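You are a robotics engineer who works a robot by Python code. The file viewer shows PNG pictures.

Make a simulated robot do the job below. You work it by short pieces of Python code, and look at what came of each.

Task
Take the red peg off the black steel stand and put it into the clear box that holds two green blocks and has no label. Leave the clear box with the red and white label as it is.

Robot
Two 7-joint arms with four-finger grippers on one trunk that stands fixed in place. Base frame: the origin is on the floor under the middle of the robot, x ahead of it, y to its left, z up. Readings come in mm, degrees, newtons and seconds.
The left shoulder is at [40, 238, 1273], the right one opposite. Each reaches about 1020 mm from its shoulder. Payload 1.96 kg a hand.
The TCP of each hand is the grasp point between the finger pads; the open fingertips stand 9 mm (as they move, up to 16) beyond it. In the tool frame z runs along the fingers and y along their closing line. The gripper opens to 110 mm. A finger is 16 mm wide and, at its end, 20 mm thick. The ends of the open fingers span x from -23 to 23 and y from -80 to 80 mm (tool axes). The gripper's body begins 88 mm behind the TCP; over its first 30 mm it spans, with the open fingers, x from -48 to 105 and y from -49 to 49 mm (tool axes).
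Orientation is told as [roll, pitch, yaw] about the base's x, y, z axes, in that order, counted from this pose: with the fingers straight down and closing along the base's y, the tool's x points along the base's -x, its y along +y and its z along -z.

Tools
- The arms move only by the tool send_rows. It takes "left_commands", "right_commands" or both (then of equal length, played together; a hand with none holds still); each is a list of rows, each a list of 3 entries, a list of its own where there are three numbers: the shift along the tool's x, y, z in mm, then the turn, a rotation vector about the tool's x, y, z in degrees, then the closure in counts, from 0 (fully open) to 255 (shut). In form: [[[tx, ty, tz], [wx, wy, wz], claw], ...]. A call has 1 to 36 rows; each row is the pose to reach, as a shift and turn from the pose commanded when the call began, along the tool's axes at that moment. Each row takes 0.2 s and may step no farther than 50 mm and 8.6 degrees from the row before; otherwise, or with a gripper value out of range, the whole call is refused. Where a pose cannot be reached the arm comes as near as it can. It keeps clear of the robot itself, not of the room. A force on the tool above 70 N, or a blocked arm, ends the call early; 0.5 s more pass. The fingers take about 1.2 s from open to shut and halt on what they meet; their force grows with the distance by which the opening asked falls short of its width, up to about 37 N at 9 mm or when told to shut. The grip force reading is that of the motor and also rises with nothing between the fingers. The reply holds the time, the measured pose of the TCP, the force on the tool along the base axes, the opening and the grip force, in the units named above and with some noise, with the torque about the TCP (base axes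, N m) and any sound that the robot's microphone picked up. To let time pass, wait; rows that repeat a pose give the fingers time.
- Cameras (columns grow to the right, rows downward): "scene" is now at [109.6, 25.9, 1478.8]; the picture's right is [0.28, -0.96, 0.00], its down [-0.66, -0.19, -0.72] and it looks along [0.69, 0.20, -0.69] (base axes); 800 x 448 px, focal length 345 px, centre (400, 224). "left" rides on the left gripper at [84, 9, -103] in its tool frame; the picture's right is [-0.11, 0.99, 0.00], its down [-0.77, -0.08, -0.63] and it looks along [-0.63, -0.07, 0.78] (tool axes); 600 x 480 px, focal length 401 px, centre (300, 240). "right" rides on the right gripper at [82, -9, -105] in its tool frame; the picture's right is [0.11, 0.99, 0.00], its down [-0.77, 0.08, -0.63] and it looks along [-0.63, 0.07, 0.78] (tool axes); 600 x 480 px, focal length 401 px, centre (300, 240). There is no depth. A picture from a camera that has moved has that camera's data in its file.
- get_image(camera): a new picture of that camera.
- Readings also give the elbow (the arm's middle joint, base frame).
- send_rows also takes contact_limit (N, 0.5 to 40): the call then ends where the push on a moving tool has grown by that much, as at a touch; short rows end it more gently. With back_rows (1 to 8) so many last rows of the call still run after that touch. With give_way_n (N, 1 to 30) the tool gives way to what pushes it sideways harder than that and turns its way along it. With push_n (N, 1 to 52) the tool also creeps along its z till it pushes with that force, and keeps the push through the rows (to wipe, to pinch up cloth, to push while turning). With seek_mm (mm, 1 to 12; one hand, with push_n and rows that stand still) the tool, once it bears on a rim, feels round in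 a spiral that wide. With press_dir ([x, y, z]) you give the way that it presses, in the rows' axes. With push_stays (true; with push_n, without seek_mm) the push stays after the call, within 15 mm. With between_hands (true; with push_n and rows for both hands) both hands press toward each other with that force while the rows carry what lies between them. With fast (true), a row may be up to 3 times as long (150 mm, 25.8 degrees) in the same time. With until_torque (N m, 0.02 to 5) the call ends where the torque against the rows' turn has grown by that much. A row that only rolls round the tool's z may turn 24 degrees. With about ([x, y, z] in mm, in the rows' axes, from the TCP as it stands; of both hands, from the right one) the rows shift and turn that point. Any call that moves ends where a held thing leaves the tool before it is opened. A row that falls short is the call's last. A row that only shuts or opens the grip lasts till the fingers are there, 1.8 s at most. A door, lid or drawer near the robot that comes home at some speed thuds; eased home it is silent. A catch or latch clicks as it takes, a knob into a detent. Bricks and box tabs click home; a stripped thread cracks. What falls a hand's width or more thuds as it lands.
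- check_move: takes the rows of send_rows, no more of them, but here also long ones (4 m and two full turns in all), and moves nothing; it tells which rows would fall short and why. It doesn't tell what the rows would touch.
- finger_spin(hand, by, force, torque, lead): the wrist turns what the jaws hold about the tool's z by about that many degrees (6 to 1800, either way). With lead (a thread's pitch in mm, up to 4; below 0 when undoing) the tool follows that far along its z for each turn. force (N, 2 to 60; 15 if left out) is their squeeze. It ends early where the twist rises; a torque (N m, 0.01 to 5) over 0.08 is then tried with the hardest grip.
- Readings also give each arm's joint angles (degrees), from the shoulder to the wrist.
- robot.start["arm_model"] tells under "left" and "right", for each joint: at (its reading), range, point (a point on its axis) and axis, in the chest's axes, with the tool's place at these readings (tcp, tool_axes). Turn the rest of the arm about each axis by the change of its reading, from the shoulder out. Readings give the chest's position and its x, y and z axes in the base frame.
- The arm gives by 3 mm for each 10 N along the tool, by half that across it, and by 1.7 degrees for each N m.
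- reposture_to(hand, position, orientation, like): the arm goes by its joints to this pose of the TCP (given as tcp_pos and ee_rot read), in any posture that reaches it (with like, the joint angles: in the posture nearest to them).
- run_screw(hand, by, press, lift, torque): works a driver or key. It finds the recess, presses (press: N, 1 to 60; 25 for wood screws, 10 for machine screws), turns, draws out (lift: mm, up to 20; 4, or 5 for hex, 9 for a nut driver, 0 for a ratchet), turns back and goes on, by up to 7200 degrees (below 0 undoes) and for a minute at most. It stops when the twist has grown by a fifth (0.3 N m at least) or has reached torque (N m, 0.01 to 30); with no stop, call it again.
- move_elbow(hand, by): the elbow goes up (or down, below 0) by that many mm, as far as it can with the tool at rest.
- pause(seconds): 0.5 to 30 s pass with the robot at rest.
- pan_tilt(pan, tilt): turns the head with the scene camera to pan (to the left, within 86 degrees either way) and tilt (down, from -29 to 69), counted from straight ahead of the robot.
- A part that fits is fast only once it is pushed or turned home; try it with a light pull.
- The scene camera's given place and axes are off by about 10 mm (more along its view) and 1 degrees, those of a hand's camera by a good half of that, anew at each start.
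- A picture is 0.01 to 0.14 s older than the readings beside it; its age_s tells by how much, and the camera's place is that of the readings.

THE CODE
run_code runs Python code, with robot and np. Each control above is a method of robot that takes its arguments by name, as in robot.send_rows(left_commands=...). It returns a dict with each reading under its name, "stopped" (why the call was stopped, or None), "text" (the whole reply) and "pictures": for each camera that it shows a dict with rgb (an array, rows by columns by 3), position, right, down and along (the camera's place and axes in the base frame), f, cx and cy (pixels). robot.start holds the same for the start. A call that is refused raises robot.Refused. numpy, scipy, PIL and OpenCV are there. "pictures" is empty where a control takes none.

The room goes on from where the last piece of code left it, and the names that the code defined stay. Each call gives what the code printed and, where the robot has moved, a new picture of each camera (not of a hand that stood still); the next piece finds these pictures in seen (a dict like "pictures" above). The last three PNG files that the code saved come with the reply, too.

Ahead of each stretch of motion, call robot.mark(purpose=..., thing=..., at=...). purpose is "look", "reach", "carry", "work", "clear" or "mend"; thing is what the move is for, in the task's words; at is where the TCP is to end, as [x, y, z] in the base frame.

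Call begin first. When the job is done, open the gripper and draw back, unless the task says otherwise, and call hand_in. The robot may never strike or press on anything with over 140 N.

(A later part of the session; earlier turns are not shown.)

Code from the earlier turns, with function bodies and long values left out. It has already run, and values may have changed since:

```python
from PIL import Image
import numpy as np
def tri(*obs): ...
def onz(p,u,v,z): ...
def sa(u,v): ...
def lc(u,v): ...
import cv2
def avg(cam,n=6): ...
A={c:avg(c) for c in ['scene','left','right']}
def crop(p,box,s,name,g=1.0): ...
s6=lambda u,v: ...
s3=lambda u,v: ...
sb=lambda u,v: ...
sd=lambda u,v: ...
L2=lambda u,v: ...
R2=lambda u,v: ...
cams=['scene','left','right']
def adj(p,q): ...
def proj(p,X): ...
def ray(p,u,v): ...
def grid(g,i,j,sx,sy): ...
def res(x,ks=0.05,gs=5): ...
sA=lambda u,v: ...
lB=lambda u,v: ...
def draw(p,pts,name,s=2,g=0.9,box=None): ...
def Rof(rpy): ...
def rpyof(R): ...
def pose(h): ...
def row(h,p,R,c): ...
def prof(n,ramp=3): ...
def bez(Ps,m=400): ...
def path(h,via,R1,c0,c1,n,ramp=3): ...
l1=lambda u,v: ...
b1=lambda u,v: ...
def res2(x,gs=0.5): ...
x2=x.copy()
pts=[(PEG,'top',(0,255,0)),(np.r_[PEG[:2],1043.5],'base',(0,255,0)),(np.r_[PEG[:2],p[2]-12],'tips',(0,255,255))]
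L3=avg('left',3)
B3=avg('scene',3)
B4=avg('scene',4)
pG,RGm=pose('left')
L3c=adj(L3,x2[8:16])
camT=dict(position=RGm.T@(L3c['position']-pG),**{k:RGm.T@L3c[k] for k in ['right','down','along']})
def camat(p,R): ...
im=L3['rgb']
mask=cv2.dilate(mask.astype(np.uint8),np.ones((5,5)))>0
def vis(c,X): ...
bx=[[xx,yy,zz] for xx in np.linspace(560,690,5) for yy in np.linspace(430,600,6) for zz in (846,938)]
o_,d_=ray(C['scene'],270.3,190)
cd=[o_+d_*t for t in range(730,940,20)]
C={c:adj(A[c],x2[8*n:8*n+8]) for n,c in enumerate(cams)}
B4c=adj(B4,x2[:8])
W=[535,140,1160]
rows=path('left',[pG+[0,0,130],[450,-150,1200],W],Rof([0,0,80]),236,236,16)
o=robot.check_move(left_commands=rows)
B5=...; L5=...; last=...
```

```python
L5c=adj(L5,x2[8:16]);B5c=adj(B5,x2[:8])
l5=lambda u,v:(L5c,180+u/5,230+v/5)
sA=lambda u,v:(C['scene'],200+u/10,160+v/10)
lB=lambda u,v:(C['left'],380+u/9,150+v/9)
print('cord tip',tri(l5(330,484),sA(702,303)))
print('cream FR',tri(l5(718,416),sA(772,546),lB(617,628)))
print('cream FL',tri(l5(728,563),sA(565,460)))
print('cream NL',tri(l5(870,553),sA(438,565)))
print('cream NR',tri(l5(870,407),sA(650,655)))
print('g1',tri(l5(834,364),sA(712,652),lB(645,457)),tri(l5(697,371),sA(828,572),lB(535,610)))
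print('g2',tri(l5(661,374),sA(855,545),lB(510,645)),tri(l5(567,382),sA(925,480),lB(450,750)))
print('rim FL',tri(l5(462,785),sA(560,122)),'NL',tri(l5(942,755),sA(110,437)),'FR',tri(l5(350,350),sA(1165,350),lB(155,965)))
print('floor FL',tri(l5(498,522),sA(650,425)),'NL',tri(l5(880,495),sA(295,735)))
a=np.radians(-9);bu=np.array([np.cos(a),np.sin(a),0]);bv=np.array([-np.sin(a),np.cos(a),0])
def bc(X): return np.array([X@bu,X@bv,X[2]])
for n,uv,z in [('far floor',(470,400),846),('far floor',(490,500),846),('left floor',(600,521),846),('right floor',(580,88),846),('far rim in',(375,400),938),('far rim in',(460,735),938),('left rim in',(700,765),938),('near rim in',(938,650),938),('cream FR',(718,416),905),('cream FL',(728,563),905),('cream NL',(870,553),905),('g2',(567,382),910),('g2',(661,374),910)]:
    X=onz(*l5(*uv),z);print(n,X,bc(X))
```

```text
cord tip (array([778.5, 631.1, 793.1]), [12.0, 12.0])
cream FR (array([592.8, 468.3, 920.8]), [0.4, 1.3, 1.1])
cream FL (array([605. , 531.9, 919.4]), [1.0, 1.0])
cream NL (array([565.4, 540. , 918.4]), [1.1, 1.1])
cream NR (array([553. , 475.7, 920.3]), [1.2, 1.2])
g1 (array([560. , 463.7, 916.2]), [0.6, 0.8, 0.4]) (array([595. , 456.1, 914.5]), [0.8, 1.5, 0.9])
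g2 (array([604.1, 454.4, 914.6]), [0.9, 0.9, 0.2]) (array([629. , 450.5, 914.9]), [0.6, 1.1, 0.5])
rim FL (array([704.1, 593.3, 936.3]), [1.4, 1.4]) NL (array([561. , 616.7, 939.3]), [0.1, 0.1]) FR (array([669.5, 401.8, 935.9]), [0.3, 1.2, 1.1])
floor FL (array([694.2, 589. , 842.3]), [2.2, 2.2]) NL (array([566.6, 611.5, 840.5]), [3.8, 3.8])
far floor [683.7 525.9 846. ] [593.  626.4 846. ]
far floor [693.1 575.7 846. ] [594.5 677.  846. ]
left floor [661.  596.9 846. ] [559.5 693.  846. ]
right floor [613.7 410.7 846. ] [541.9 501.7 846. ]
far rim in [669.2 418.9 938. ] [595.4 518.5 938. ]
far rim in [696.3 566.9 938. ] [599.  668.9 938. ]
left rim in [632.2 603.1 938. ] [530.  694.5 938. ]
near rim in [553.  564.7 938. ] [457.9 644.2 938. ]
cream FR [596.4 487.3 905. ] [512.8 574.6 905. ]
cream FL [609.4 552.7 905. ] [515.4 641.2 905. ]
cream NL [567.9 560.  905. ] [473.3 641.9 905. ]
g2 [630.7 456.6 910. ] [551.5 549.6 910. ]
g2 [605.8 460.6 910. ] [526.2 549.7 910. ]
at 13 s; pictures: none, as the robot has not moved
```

```python
cT=camat(np.zeros(3),np.eye(3))
for uv in [(360,130),(400,160),(452,202),(513,268),(543,322),(582,390),(215,142),(167,183),(113,232),(50,307)]:
    o_,d_=ray(cT,*uv);print(uv,o_+d_*(23-o_[0])/d_[0])
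RP=Rof([0,0,81]);T=530*bu+657*bv;print(T)
p,R=pose('left')
W=T+[0,0,1020]
rows=path('left',[T+[-10,-45,1140],W],RP,236,236,15)
o=robot.check_move(left_commands=rows+[row('left',T+[0,0,900],RP,236)]);print(o['text'])
print(np.array([p+R@np.array(r_[0]) for r_ in rows])[-7:])
if 'every row is in reach' in o['text']:
    robot.mark(purpose="carry",thing="red peg",at=W.tolist())
    last=robot.send_rows(left_commands=rows);print(last['text'])
    L6=avg('left',5);B6=avg('scene',5)
    crop(L6,(0,0,600,480),2.2,'a.png',0.9);crop(B6,(250,180,410,390),5,'b.png',0.9)
```

```text
(360, 130) [23.  27.2 11.8]
(400, 160) [ 23.   35.7 -10. ]
(452, 202) [ 23.   43.5 -32. ]
(513, 268) [ 23.   48.2 -55.1]
(543, 322) [ 23.   47.8 -68. ]
(582, 390) [ 23.   47.7 -80.1]
(215, 142) [ 23.  -20.7  13.8]
(167, 183) [ 23.  -30.9 -10.4]
(113, 232) [ 23.  -39.1 -32.1]
(50, 307) [ 23.  -43.5 -56. ]
[626.3 566.    0. ]
every row is in reach
[[ 597.2  427.4 1117.5]
 [ 604.8  464.1 1104.8]
 [ 612.1  499.2 1088.4]
 [ 618.9  531.4 1066.7]
 [ 623.2  551.7 1045.6]
 [ 625.4  562.1 1029. ]
 [ 626.3  566.  1020. ]]
t: 16.7
left_tcp_pos: [626.8, 567.3, 1019.6]
left_ee_rot: [0.0, -0.3, 80.9]
left_contact_force: [0.8, -0.2, -0.2]
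left_wrist_torque: [0.03, 0.0, 0.0]
left_grip_width: 13.9
left_gripper_force: 17.0
left_joint angles: [89.7, 60.8, -93.7, 73.5, -121.9, 104.1, -119.1]
left_elbow: [283.9, 610.2, 1267.1]
right_tcp_pos: [440.0, -580.3, 1242.3]
right_ee_rot: [0.2, -0.1, -50.0]
right_contact_force: [-0.2, -0.7, 0.2]
right_wrist_torque: [0.01, 0.0, 0.0]
right_grip_width: 109.9
right_gripper_force: 0.1
right_joint angles: [134.7, 79.0, -112.0, 99.9, -133.8, 142.5, -164.4]
right_elbow: [128.3, -665.5, 1346.2]
left joints allow a turn about the tool's z of: [50.0, -310.0]
chest position: [0.4, -0.1, 1272.5]
chest axes: [[1.0, 0.0, 0.0], [0.0, 1.0, 0.0001], [0.0, -0.0001, 1.0]]
head pan, tilt: [28.0, 26.0]
at 17 s; pictures: scene, left, a.png, b.png
```

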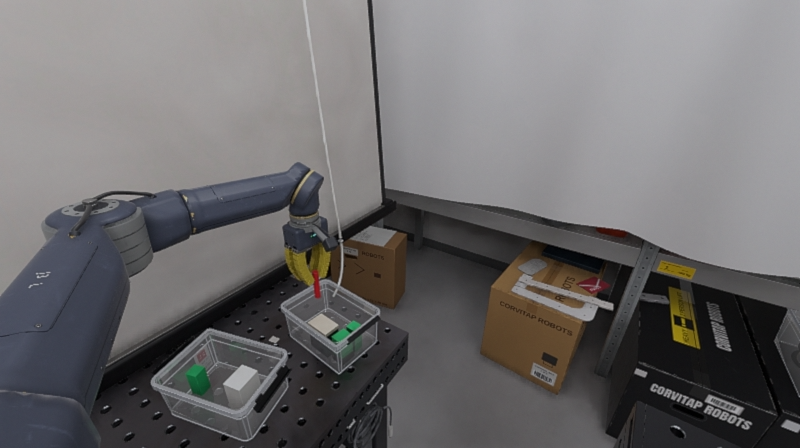

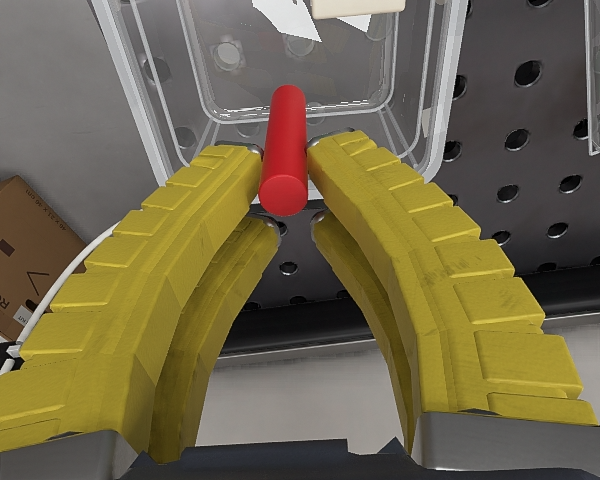

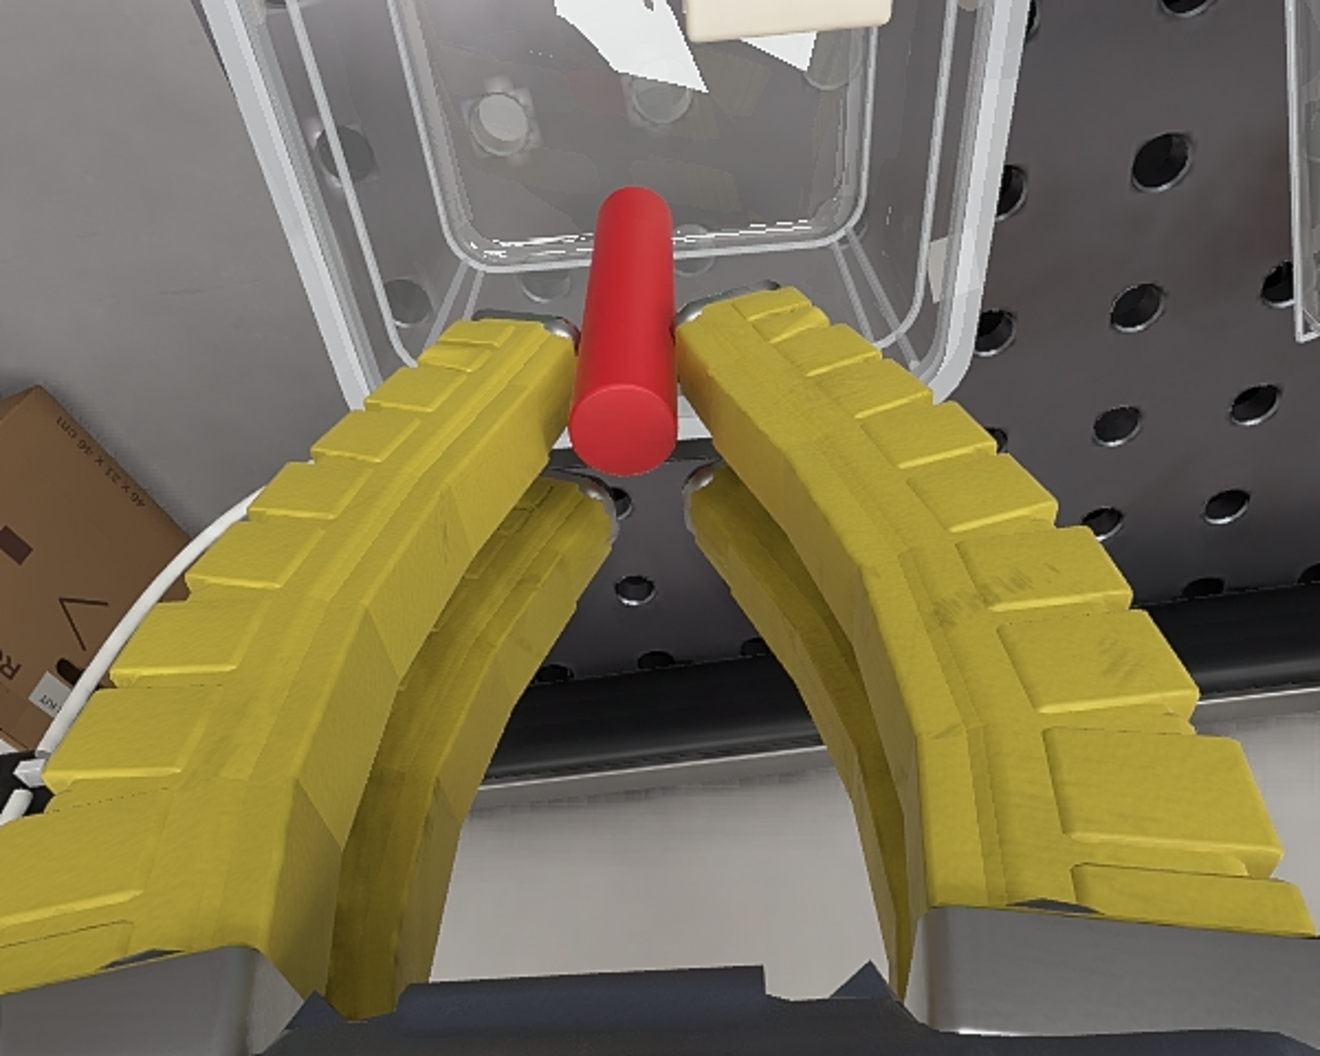

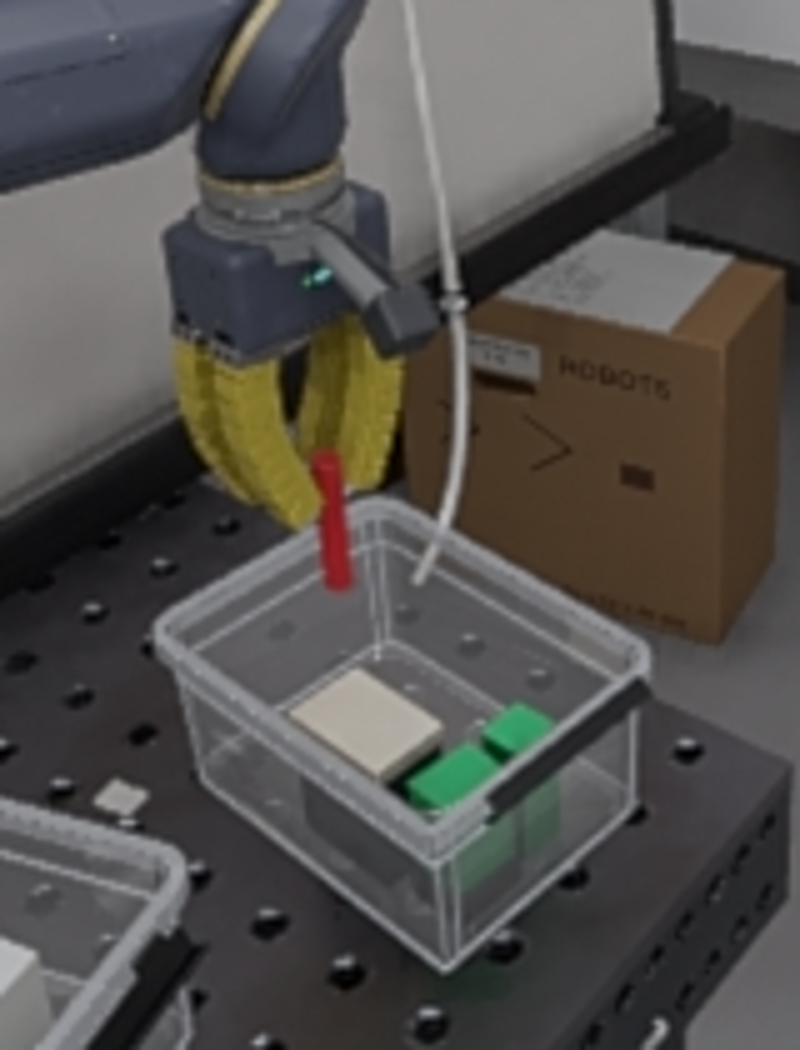

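```python
L6c=adj(L6,x2[8:16]);l6=lambda u,v:(L6c,u/2.2,v/2.2)
p,R=pose('left');print('tcp',bc(p))
for n,ob in [('cream FL',(l6(690,41),l5(728,563),sA(565,460))),('cream NL',(l6(888,24),l5(870,553),sA(438,565))),('floor FL',(l6(465,262),l5(498,522))),('floor NL',(l6(855,228),l5(880,495)))]:
    X,e=tri(*ob);print(n,bc(X),e)
for n,uv,z in [('left rim in',(690,405),938),('left rim out',(690,437),938),('far rim in',(300,170),938),('near rim in',(968,170),938),('left floor',(720,252),846),('h',(501,124),844),('h',(660,96),844),('h',(1161,161),844),('h',(1137,308),844),('h',(1117,426),844),('h',(1254,403),844)]:
    print(n,bc(onz(*l6(*uv),z)))
```

```text
tcp [ 530.3  658.4 1019.6]
cream FL [513.5 617.5 921.2] [0.5, 1.3, 1.1]
cream NL [472.8 618.9 920.8] [0.8, 1.8, 1.1]
floor FL [593.1 689.3 845.5] [0.7, 0.7]
floor NL [464.4 691.5 846.2] [0.8, 0.8]
left rim in [520.6 695.3 938. ]
left rim out [521.5 705.  938. ]
far rim in [597.  628.9 938. ]
near rim in [457.4 644.3 938. ]
left floor [507.7 695.  846. ]
h [571.2 648.4 844. ]
h [522.3 645.8 844. ]
h [368.6 681.7 844. ]
h [364.3 732.  844. ]
h [360.3 781.6 844. ]
h [311.1 776.8 844. ]
at 17 s; pictures: none, as the robot has not moved
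```

```python
T=531*bu+657*bv
robot.mark(purpose="carry",thing="red peg",at=(T+[0,0,911]).tolist())
last=robot.send_rows(left_commands=path('left',[T+[0,0,926]],RP,236,236,6,ramp=3))
print(last['left_tcp_pos'],last['left_ee_rot'],last['left_contact_force'],last['stopped'])
if last['stopped'] is None and np.linalg.norm(last['left_contact_force'])<2.2:
    last=robot.send_rows(left_commands=[[[0,0,1.5*(i+1)],[0,0,0],236] for i in range(16)],contact_limit=2.0)
print(last['text'])
L7=avg('left',4);B7=avg('scene',4)
crop(L7,(0,0,600,480),2.2,'a.png',0.9);crop(B7,(250,200,410,390),5,'b.png',0.9)
```

```text
[626.4, 564.6, 929.1] [-0.2, 0.2, 81.0] [0.2, -0.2, -0.5] None
t: 21.1
left_tcp_pos: [626.0, 562.9, 915.0]
left_ee_rot: [-0.2, 0.2, 81.0]
left_contact_force: [0.9, 0.5, 0.0]
left_wrist_torque: [-0.02, -0.02, 0.01]
left_grip_width: 13.9
left_gripper_force: 16.5
left_joint angles: [78.2, 59.0, -91.6, 70.4, -118.9, 91.7, -114.6]
left_elbow: [290.5, 600.1, 1220.1]
right_tcp_pos: [439.9, -580.2, 1242.4]
right_ee_rot: [0.2, -0.1, -50.0]
right_contact_force: [0.4, 0.2, 0.5]
right_wrist_torque: [0.04, 0.02, 0.0]
right_grip_width: 109.9
right_gripper_force: 0.0
right_joint angles: [134.7, 79.0, -112.0, 99.9, -133.8, 142.5, -164.4]
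right_elbow: [128.3, -665.5, 1346.2]
left joints allow a turn about the tool's z of: [60.0, -310.0]
chest position: [0.3, 0.0, 1272.5]
chest axes: [[1.0, 0.0, 0.0001], [0.0, 1.0, 0.0], [-0.0001, 0.0, 1.0]]
head pan, tilt: [28.0, 26.0]
stopped in row 12 (left hand): the force on the tool changed by as much as was asked; the commanded pose now lies on the row's line, as far along as the tool got
at 21 s; pictures: scene, left, a.png, b.png
```

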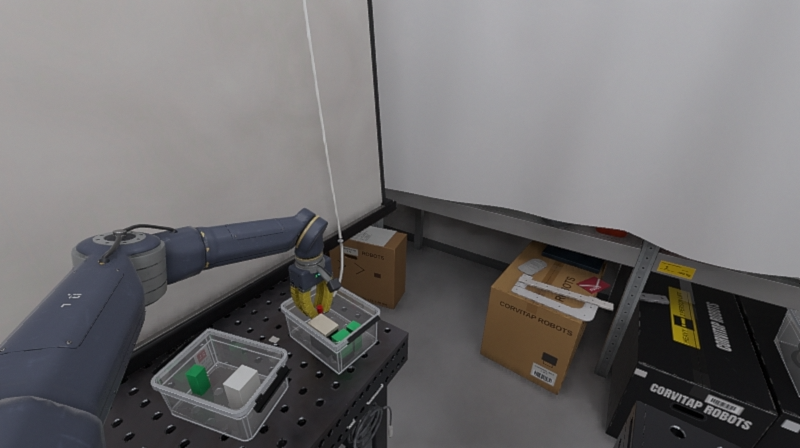

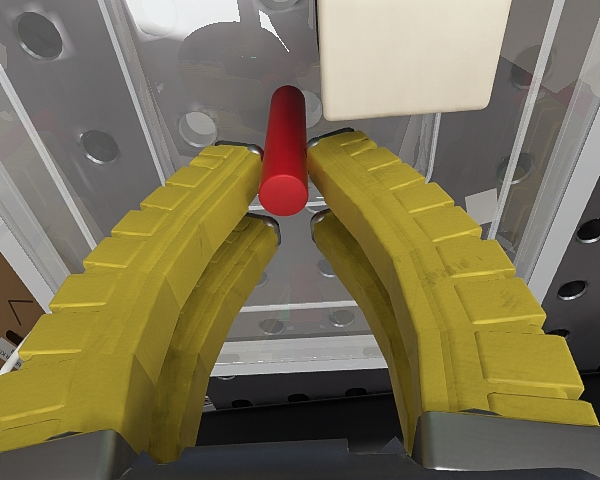

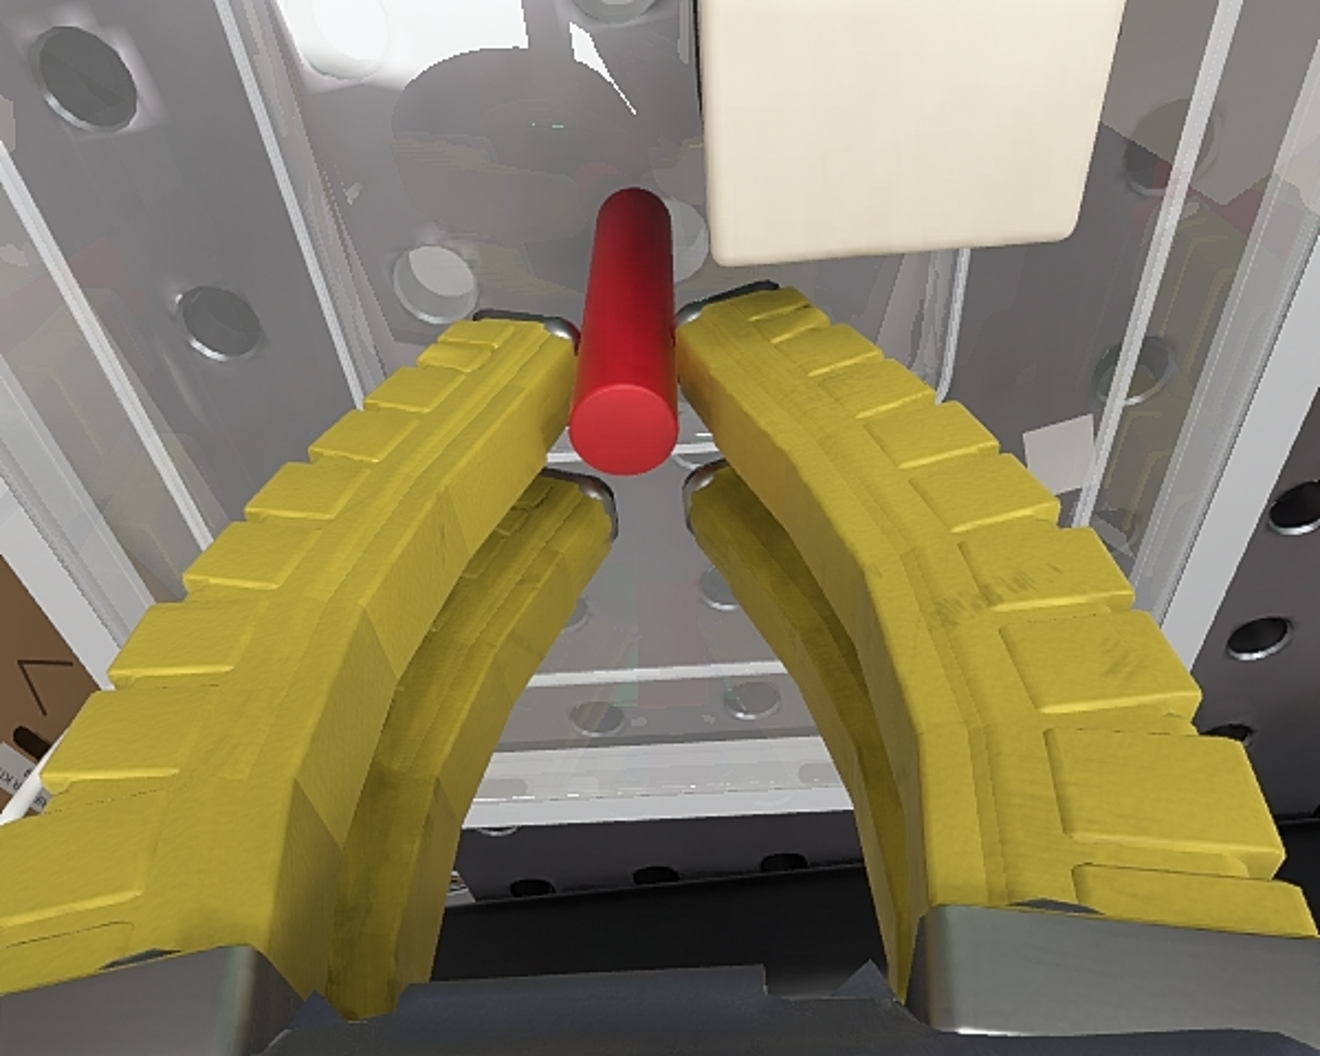

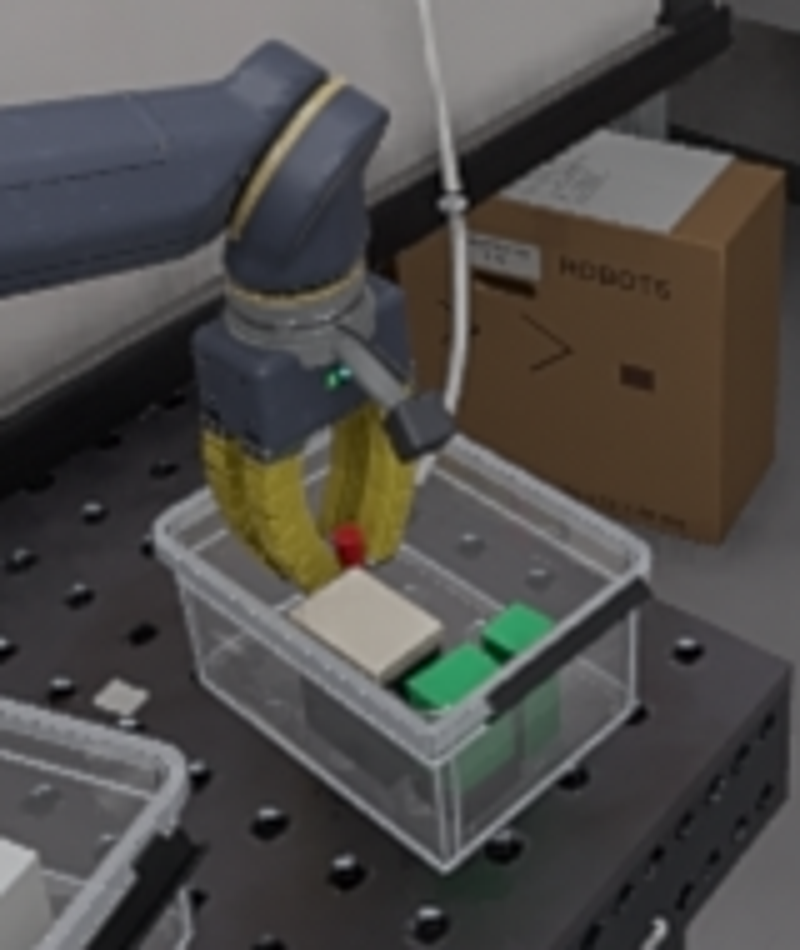

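```python
L7c=adj(L7,x2[8:16]);l7=lambda u,v:(L7c,u/2.2,v/2.2)
print(tri(l6(501,124),l7(436,284),l5(543,432)))
print(tri(l6(994,332),l7(1298,507)))
for z in (840,844,848,852):
    a_=onz(*l7(436,284),z);b_=onz(*l7(1258,637),z);c_=onz(*l7(597,718),z);d_=onz(*l7(752,700),z)
    print(z,np.linalg.norm(a_-b_).round(1),np.linalg.norm(a_-c_).round(1),np.linalg.norm(c_-d_).round(1),'(grid:',round(np.hypot(150,150),1),round(np.hypot(200,150),1),'150 50)')
print('peg bottom',last['left_tcp_pos'][2]-64.8)
```

```text
(array([666.9, 551.5, 842.7]), [1.0, 0.8, 0.4])
(array([535.6, 602.9, 921.4]), [14.0, 14.0])
840 256.3 153.6 51.3 (grid: 212.1 250.0 150 50)
844 250.8 150.2 50.2 (grid: 212.1 250.0 150 50)
848 245.2 146.9 49.1 (grid: 212.1 250.0 150 50)
852 239.7 143.6 48.0 (grid: 212.1 250.0 150 50)
peg bottom 850.2
at 21 s; pictures: none, as the robot has not moved
```

```python
for z in (1040,1042,1044,1046):
    print(z,np.linalg.norm(onz(L3c,159,45,z)-onz(L3c,527,52,z)).round(1),'cam height',(L3c['position'][2]-z).round(1))
print('cam over table',L7c['position'][2]-844.4)
def red(p):
    im=p['rgb'][70:230,245:325];m=((im[...,0]-im[...,1])/(im[...,0]+im[...,1]+1)>0.35)
    v,u=np.nonzero(m);return m.sum(),u.mean().round(2),v.mean().round(2),u[v<40].mean().round(2),v.min(),v.max()
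for q in (L3,L5,L6,L7): print(red(q))
w=Image.new('RGB',(1440,1080))
for i,q in enumerate((L6,L7)): w.paste(Image.fromarray(q['rgb'].astype(np.uint8)).crop((225,50,345,230)).resize((720,1080),Image.BICUBIC),(720*i,0))
w.save('a.png')
```

```text
1040 153.0 cam height 179.0
1042 151.3 cam height 177.0
1044 149.6 cam height 175.0
1046 147.9 cam height 173.0
cam over table 180.69908529167822
(np.int64(5493), np.float64(39.59), np.float64(84.18), np.float64(43.77), np.int64(14), np.int64(147))
(np.int64(5137), np.float64(40.16), np.float64(85.29), np.float64(43.27), np.int64(14), np.int64(145))
(np.int64(5160), np.float64(39.98), np.float64(84.6), np.float64(42.74), np.int64(15), np.int64(153))
(np.int64(5077), np.float64(39.73), np.float64(85.11), np.float64(42.14), np.int64(16), np.int64(145))
at 21 s; pictures: a.png
```

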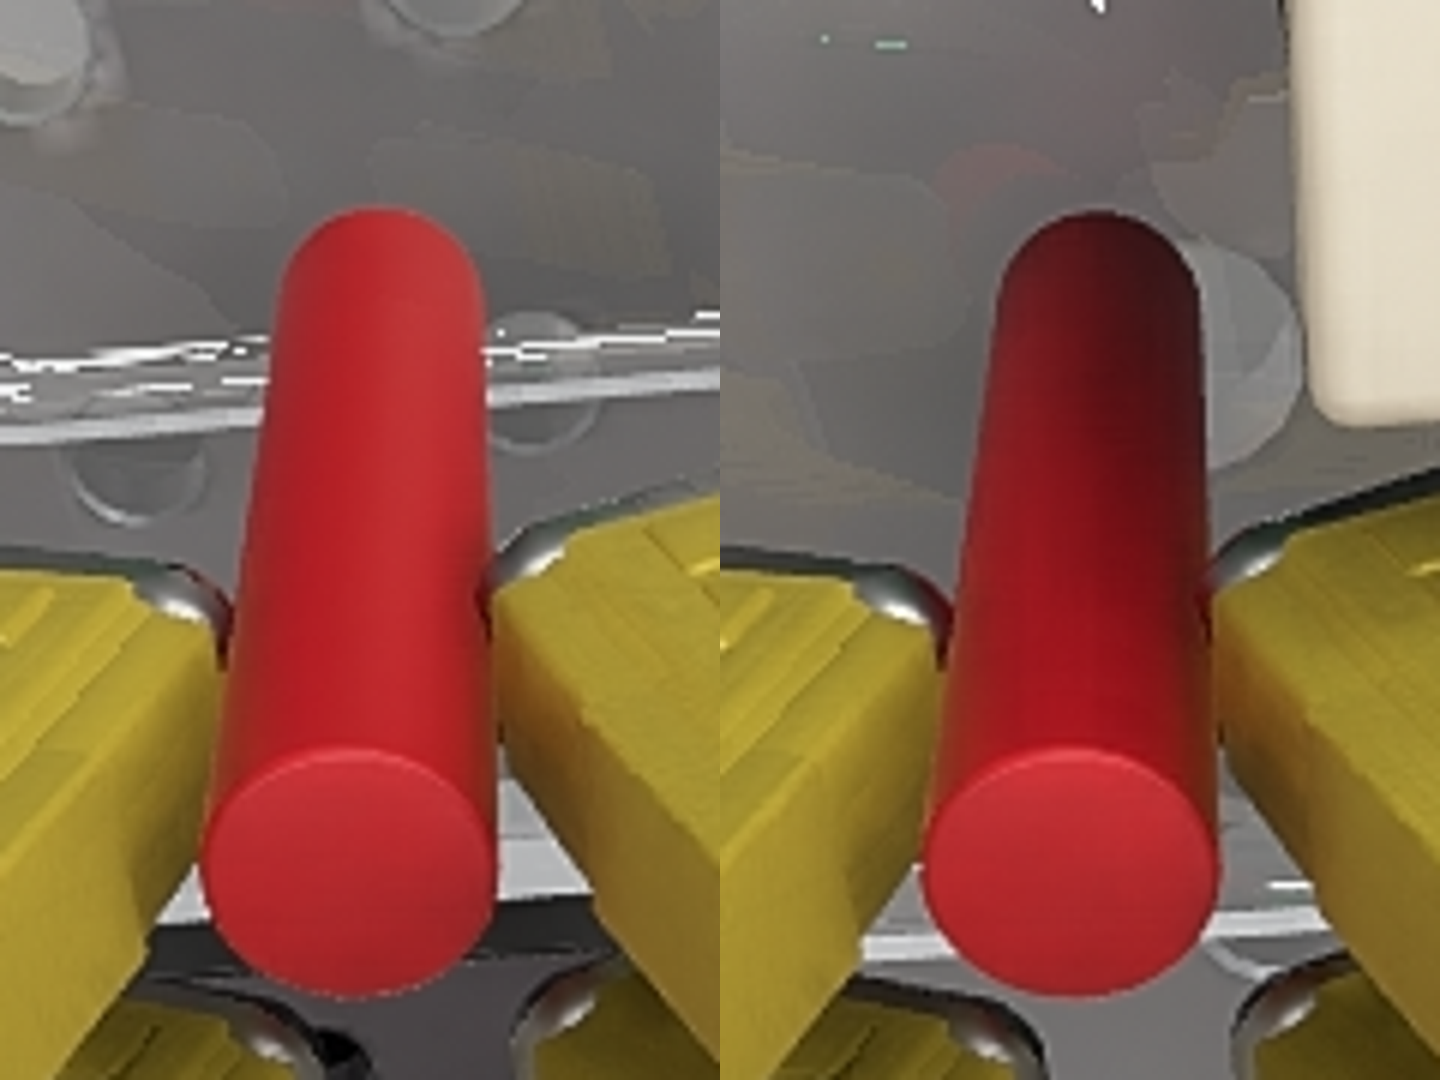

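```python
p,R=pose('left')
END=np.array([575,470,1130.])
robot.mark(purpose="clear",thing="red peg",at=END.tolist())
last=robot.send_rows(left_commands=[[[0,0,0],[0,0,0],c] for c in (212,180)]);print(last['text'])
L8=avg('left',3);crop(L8,(150,30,450,290),4,'a.png',0.9)
```

```text
t: 22.3
left_tcp_pos: [626.0, 562.9, 914.9]
left_ee_rot: [-0.2, 0.3, 81.0]
left_contact_force: [-0.2, 0.3, 1.3]
left_mean force: [0.12, 0.01, 0.36]
left_wrist_torque: [0.02, -0.03, 0.0]
left_grip_width: 33.2
left_gripper_force: 4.1
left_joint angles: [78.2, 59.0, -91.5, 70.4, -118.9, 91.7, -114.6]
left_elbow: [290.5, 600.1, 1220.1]
right_tcp_pos: [440.0, -580.2, 1242.3]
right_ee_rot: [0.2, -0.1, -50.0]
right_contact_force: [0.6, -0.5, 0.7]
right_mean force: [0.02, -0.16, 0.06]
right_wrist_torque: [0.01, 0.0, -0.03]
right_grip_width: 109.9
right_gripper_force: 0.1
right_joint angles: [134.7, 79.0, -112.0, 99.9, -133.8, 142.5, -164.4]
right_elbow: [128.3, -665.5, 1346.2]
left joints allow a turn about the tool's z of: [60.0, -310.0]
chest position: [0.4, 0.0, 1272.5]
chest axes: [[1.0, 0.0, 0.0], [0.0, 1.0, 0.0], [0.0, 0.0, 1.0]]
head pan, tilt: [28.0, 26.0]
at 22 s; pictures: scene, left, a.png
```

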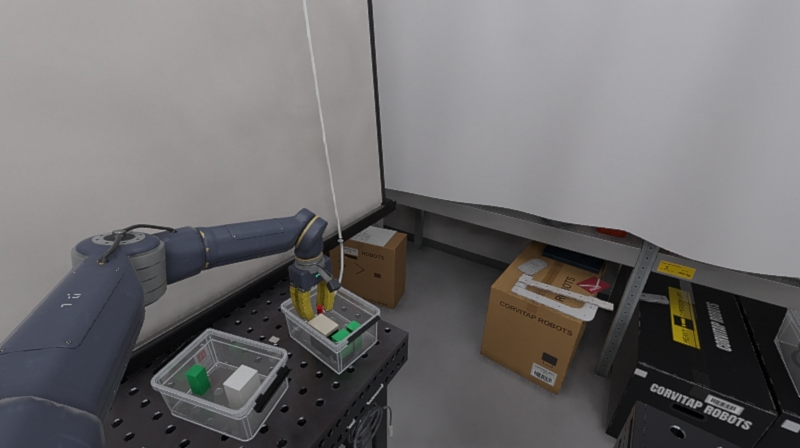

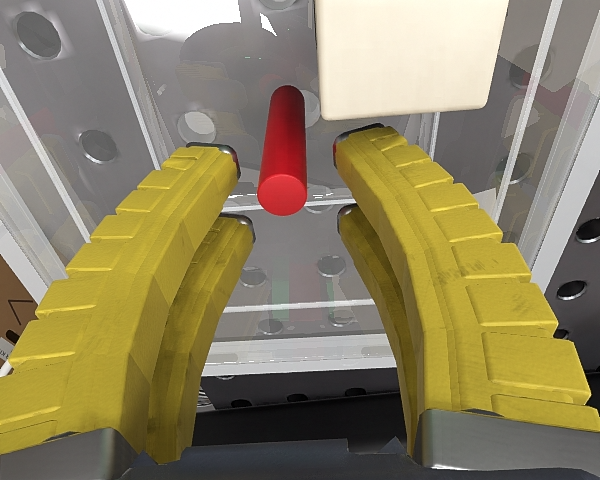

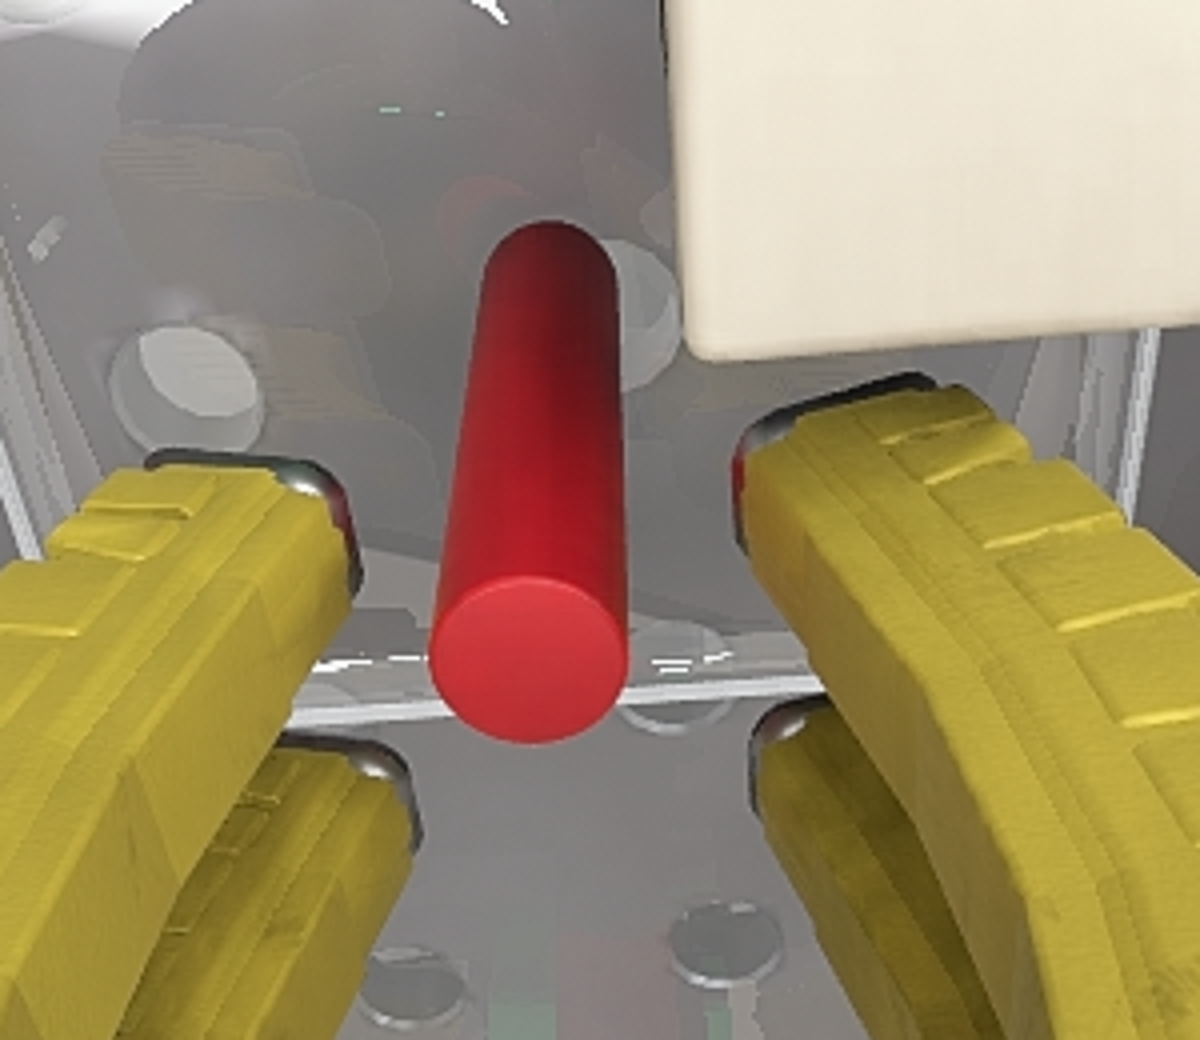

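```python
p,R=pose('left')
offs=[([0,0,10],180),([0,0,30],180),([0,0,60],180),([-2,-4,95],165),([-8,-15,130],120),([-18,-33,162],70),([-31,-57,188],20),([-44,-80,206],0),(END-p,0)]
last=robot.send_rows(left_commands=[row('left',p+np.array(o_),R,c) for o_,c in offs]);print(last['text'])
L9=avg('left',3);B9=avg('scene',4)
w=Image.new('RGB',(1120,1400))
for i,q in enumerate((B5,B9)): w.paste(Image.fromarray(q['rgb'].astype(np.uint8)).crop((135,270,415,445)).resize((1120,700),Image.BICUBIC),(0,700*i))
w.save('a.png')
```

```text
t: 24.6
left_tcp_pos: [574.5, 470.2, 1130.2]
left_ee_rot: [-0.2, 0.1, 81.0]
left_contact_force: [-0.2, 0.9, -0.1]
left_wrist_torque: [-0.01, 0.03, -0.02]
left_grip_width: 109.9
left_gripper_force: 0.0
left_joint angles: [101.3, 63.2, -93.4, 94.0, -124.4, 118.5, -108.1]
left_elbow: [263.4, 616.5, 1315.7]
right_tcp_pos: [440.1, -580.1, 1242.3]
right_ee_rot: [0.2, -0.1, -50.0]
right_contact_force: [-0.6, -0.3, 0.2]
right_wrist_torque: [-0.02, -0.01, 0.0]
right_grip_width: 109.9
right_gripper_force: 0.1
right_joint angles: [134.7, 79.0, -112.0, 99.8, -133.8, 142.5, -164.4]
right_elbow: [128.3, -665.5, 1346.2]
left joints allow a turn about the tool's z of: [70.0, -300.0]
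chest position: [0.5, 0.1, 1272.5]
chest axes: [[1.0, 0.0, -0.0001], [0.0, 1.0, -0.0001], [0.0001, 0.0001, 1.0]]
head pan, tilt: [28.0, 26.0]
at 25 s; pictures: scene, left, a.png
```

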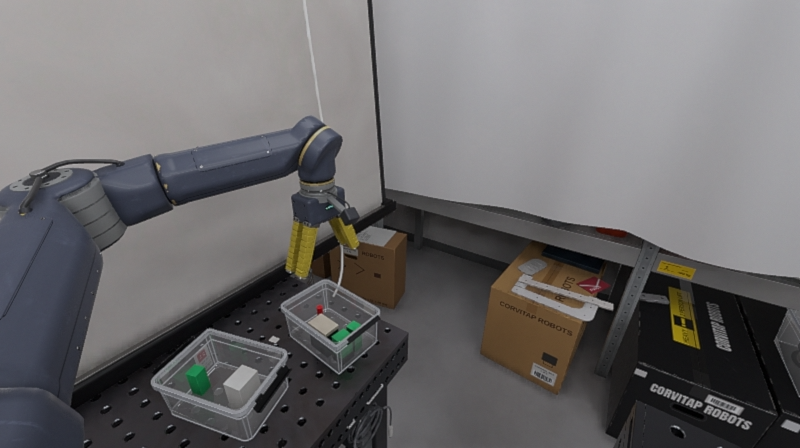

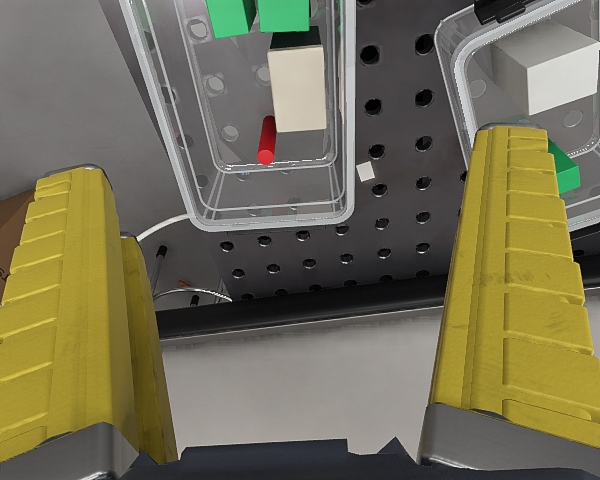

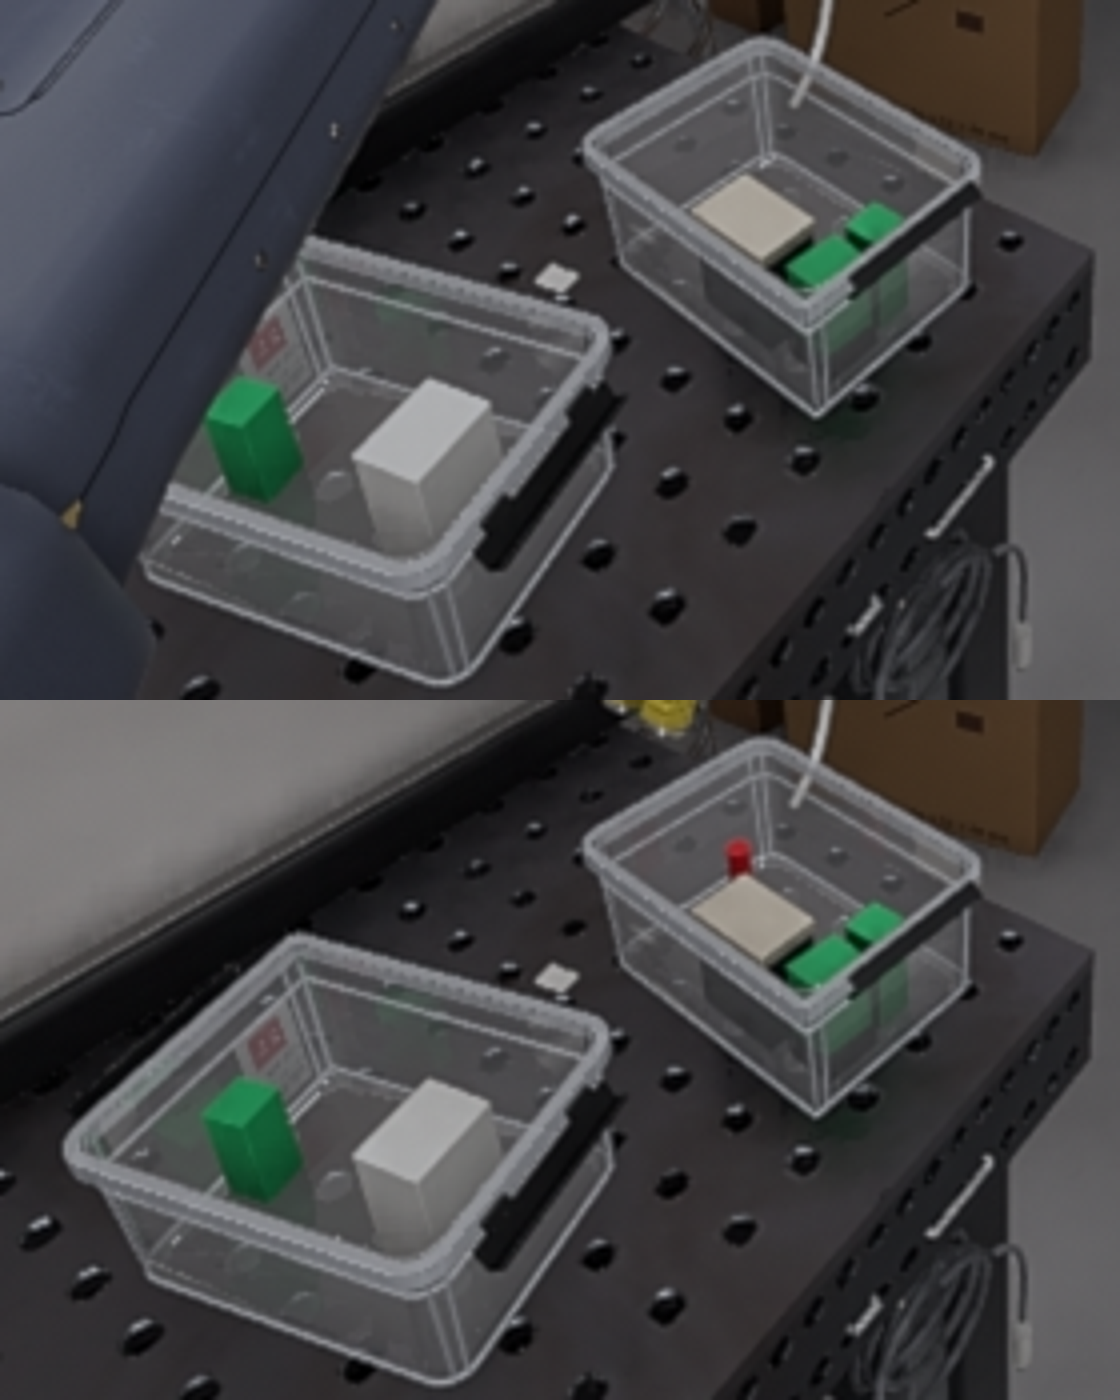

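```python
L9c=adj(L9,x2[8:16])
pts=[(np.array(X),'',(255,0,255)) for X in ([592.8,468.3,920.8],[605,531.9,919.4],[565.4,540,918.4],[553,475.7,920.3],[560,463.7,916.2],[595,456.1,914.5],[604.1,454.4,914.6],[629,450.5,914.9],[704.1,593.3,936.3],[561,616.7,939.3])]
draw(L9c,pts,'a.png',s=4,box=(110,0,390,250))
print('peg top',tri((L9c,266,157),(adj(B9,x2[:8]),135+739/4,270+147/4)))
```

```text
peg top (array([620.8, 547.3, 922.6]), [0.1, 0.1])
at 25 s; pictures: a.png
```

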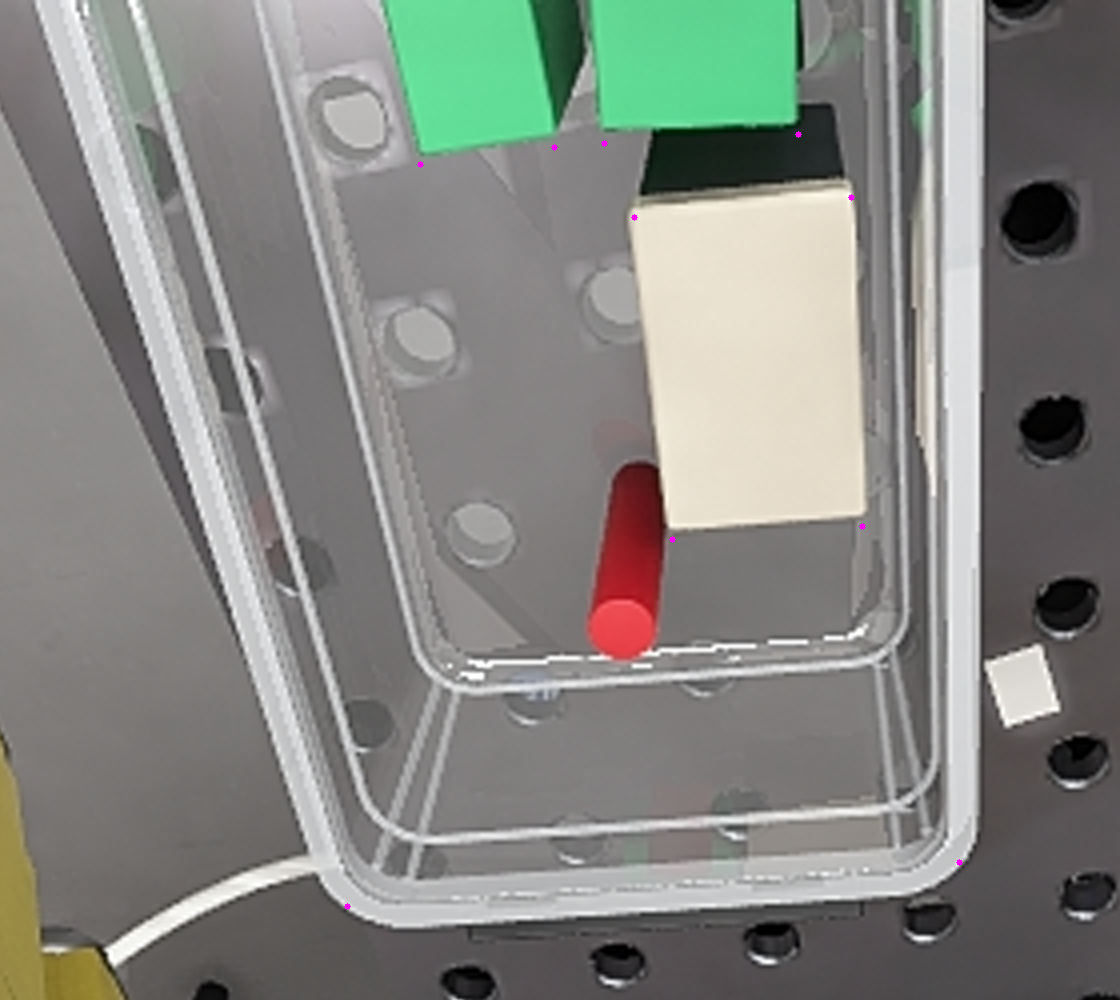

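Request:
hand_in()

```text
Handed in.
```

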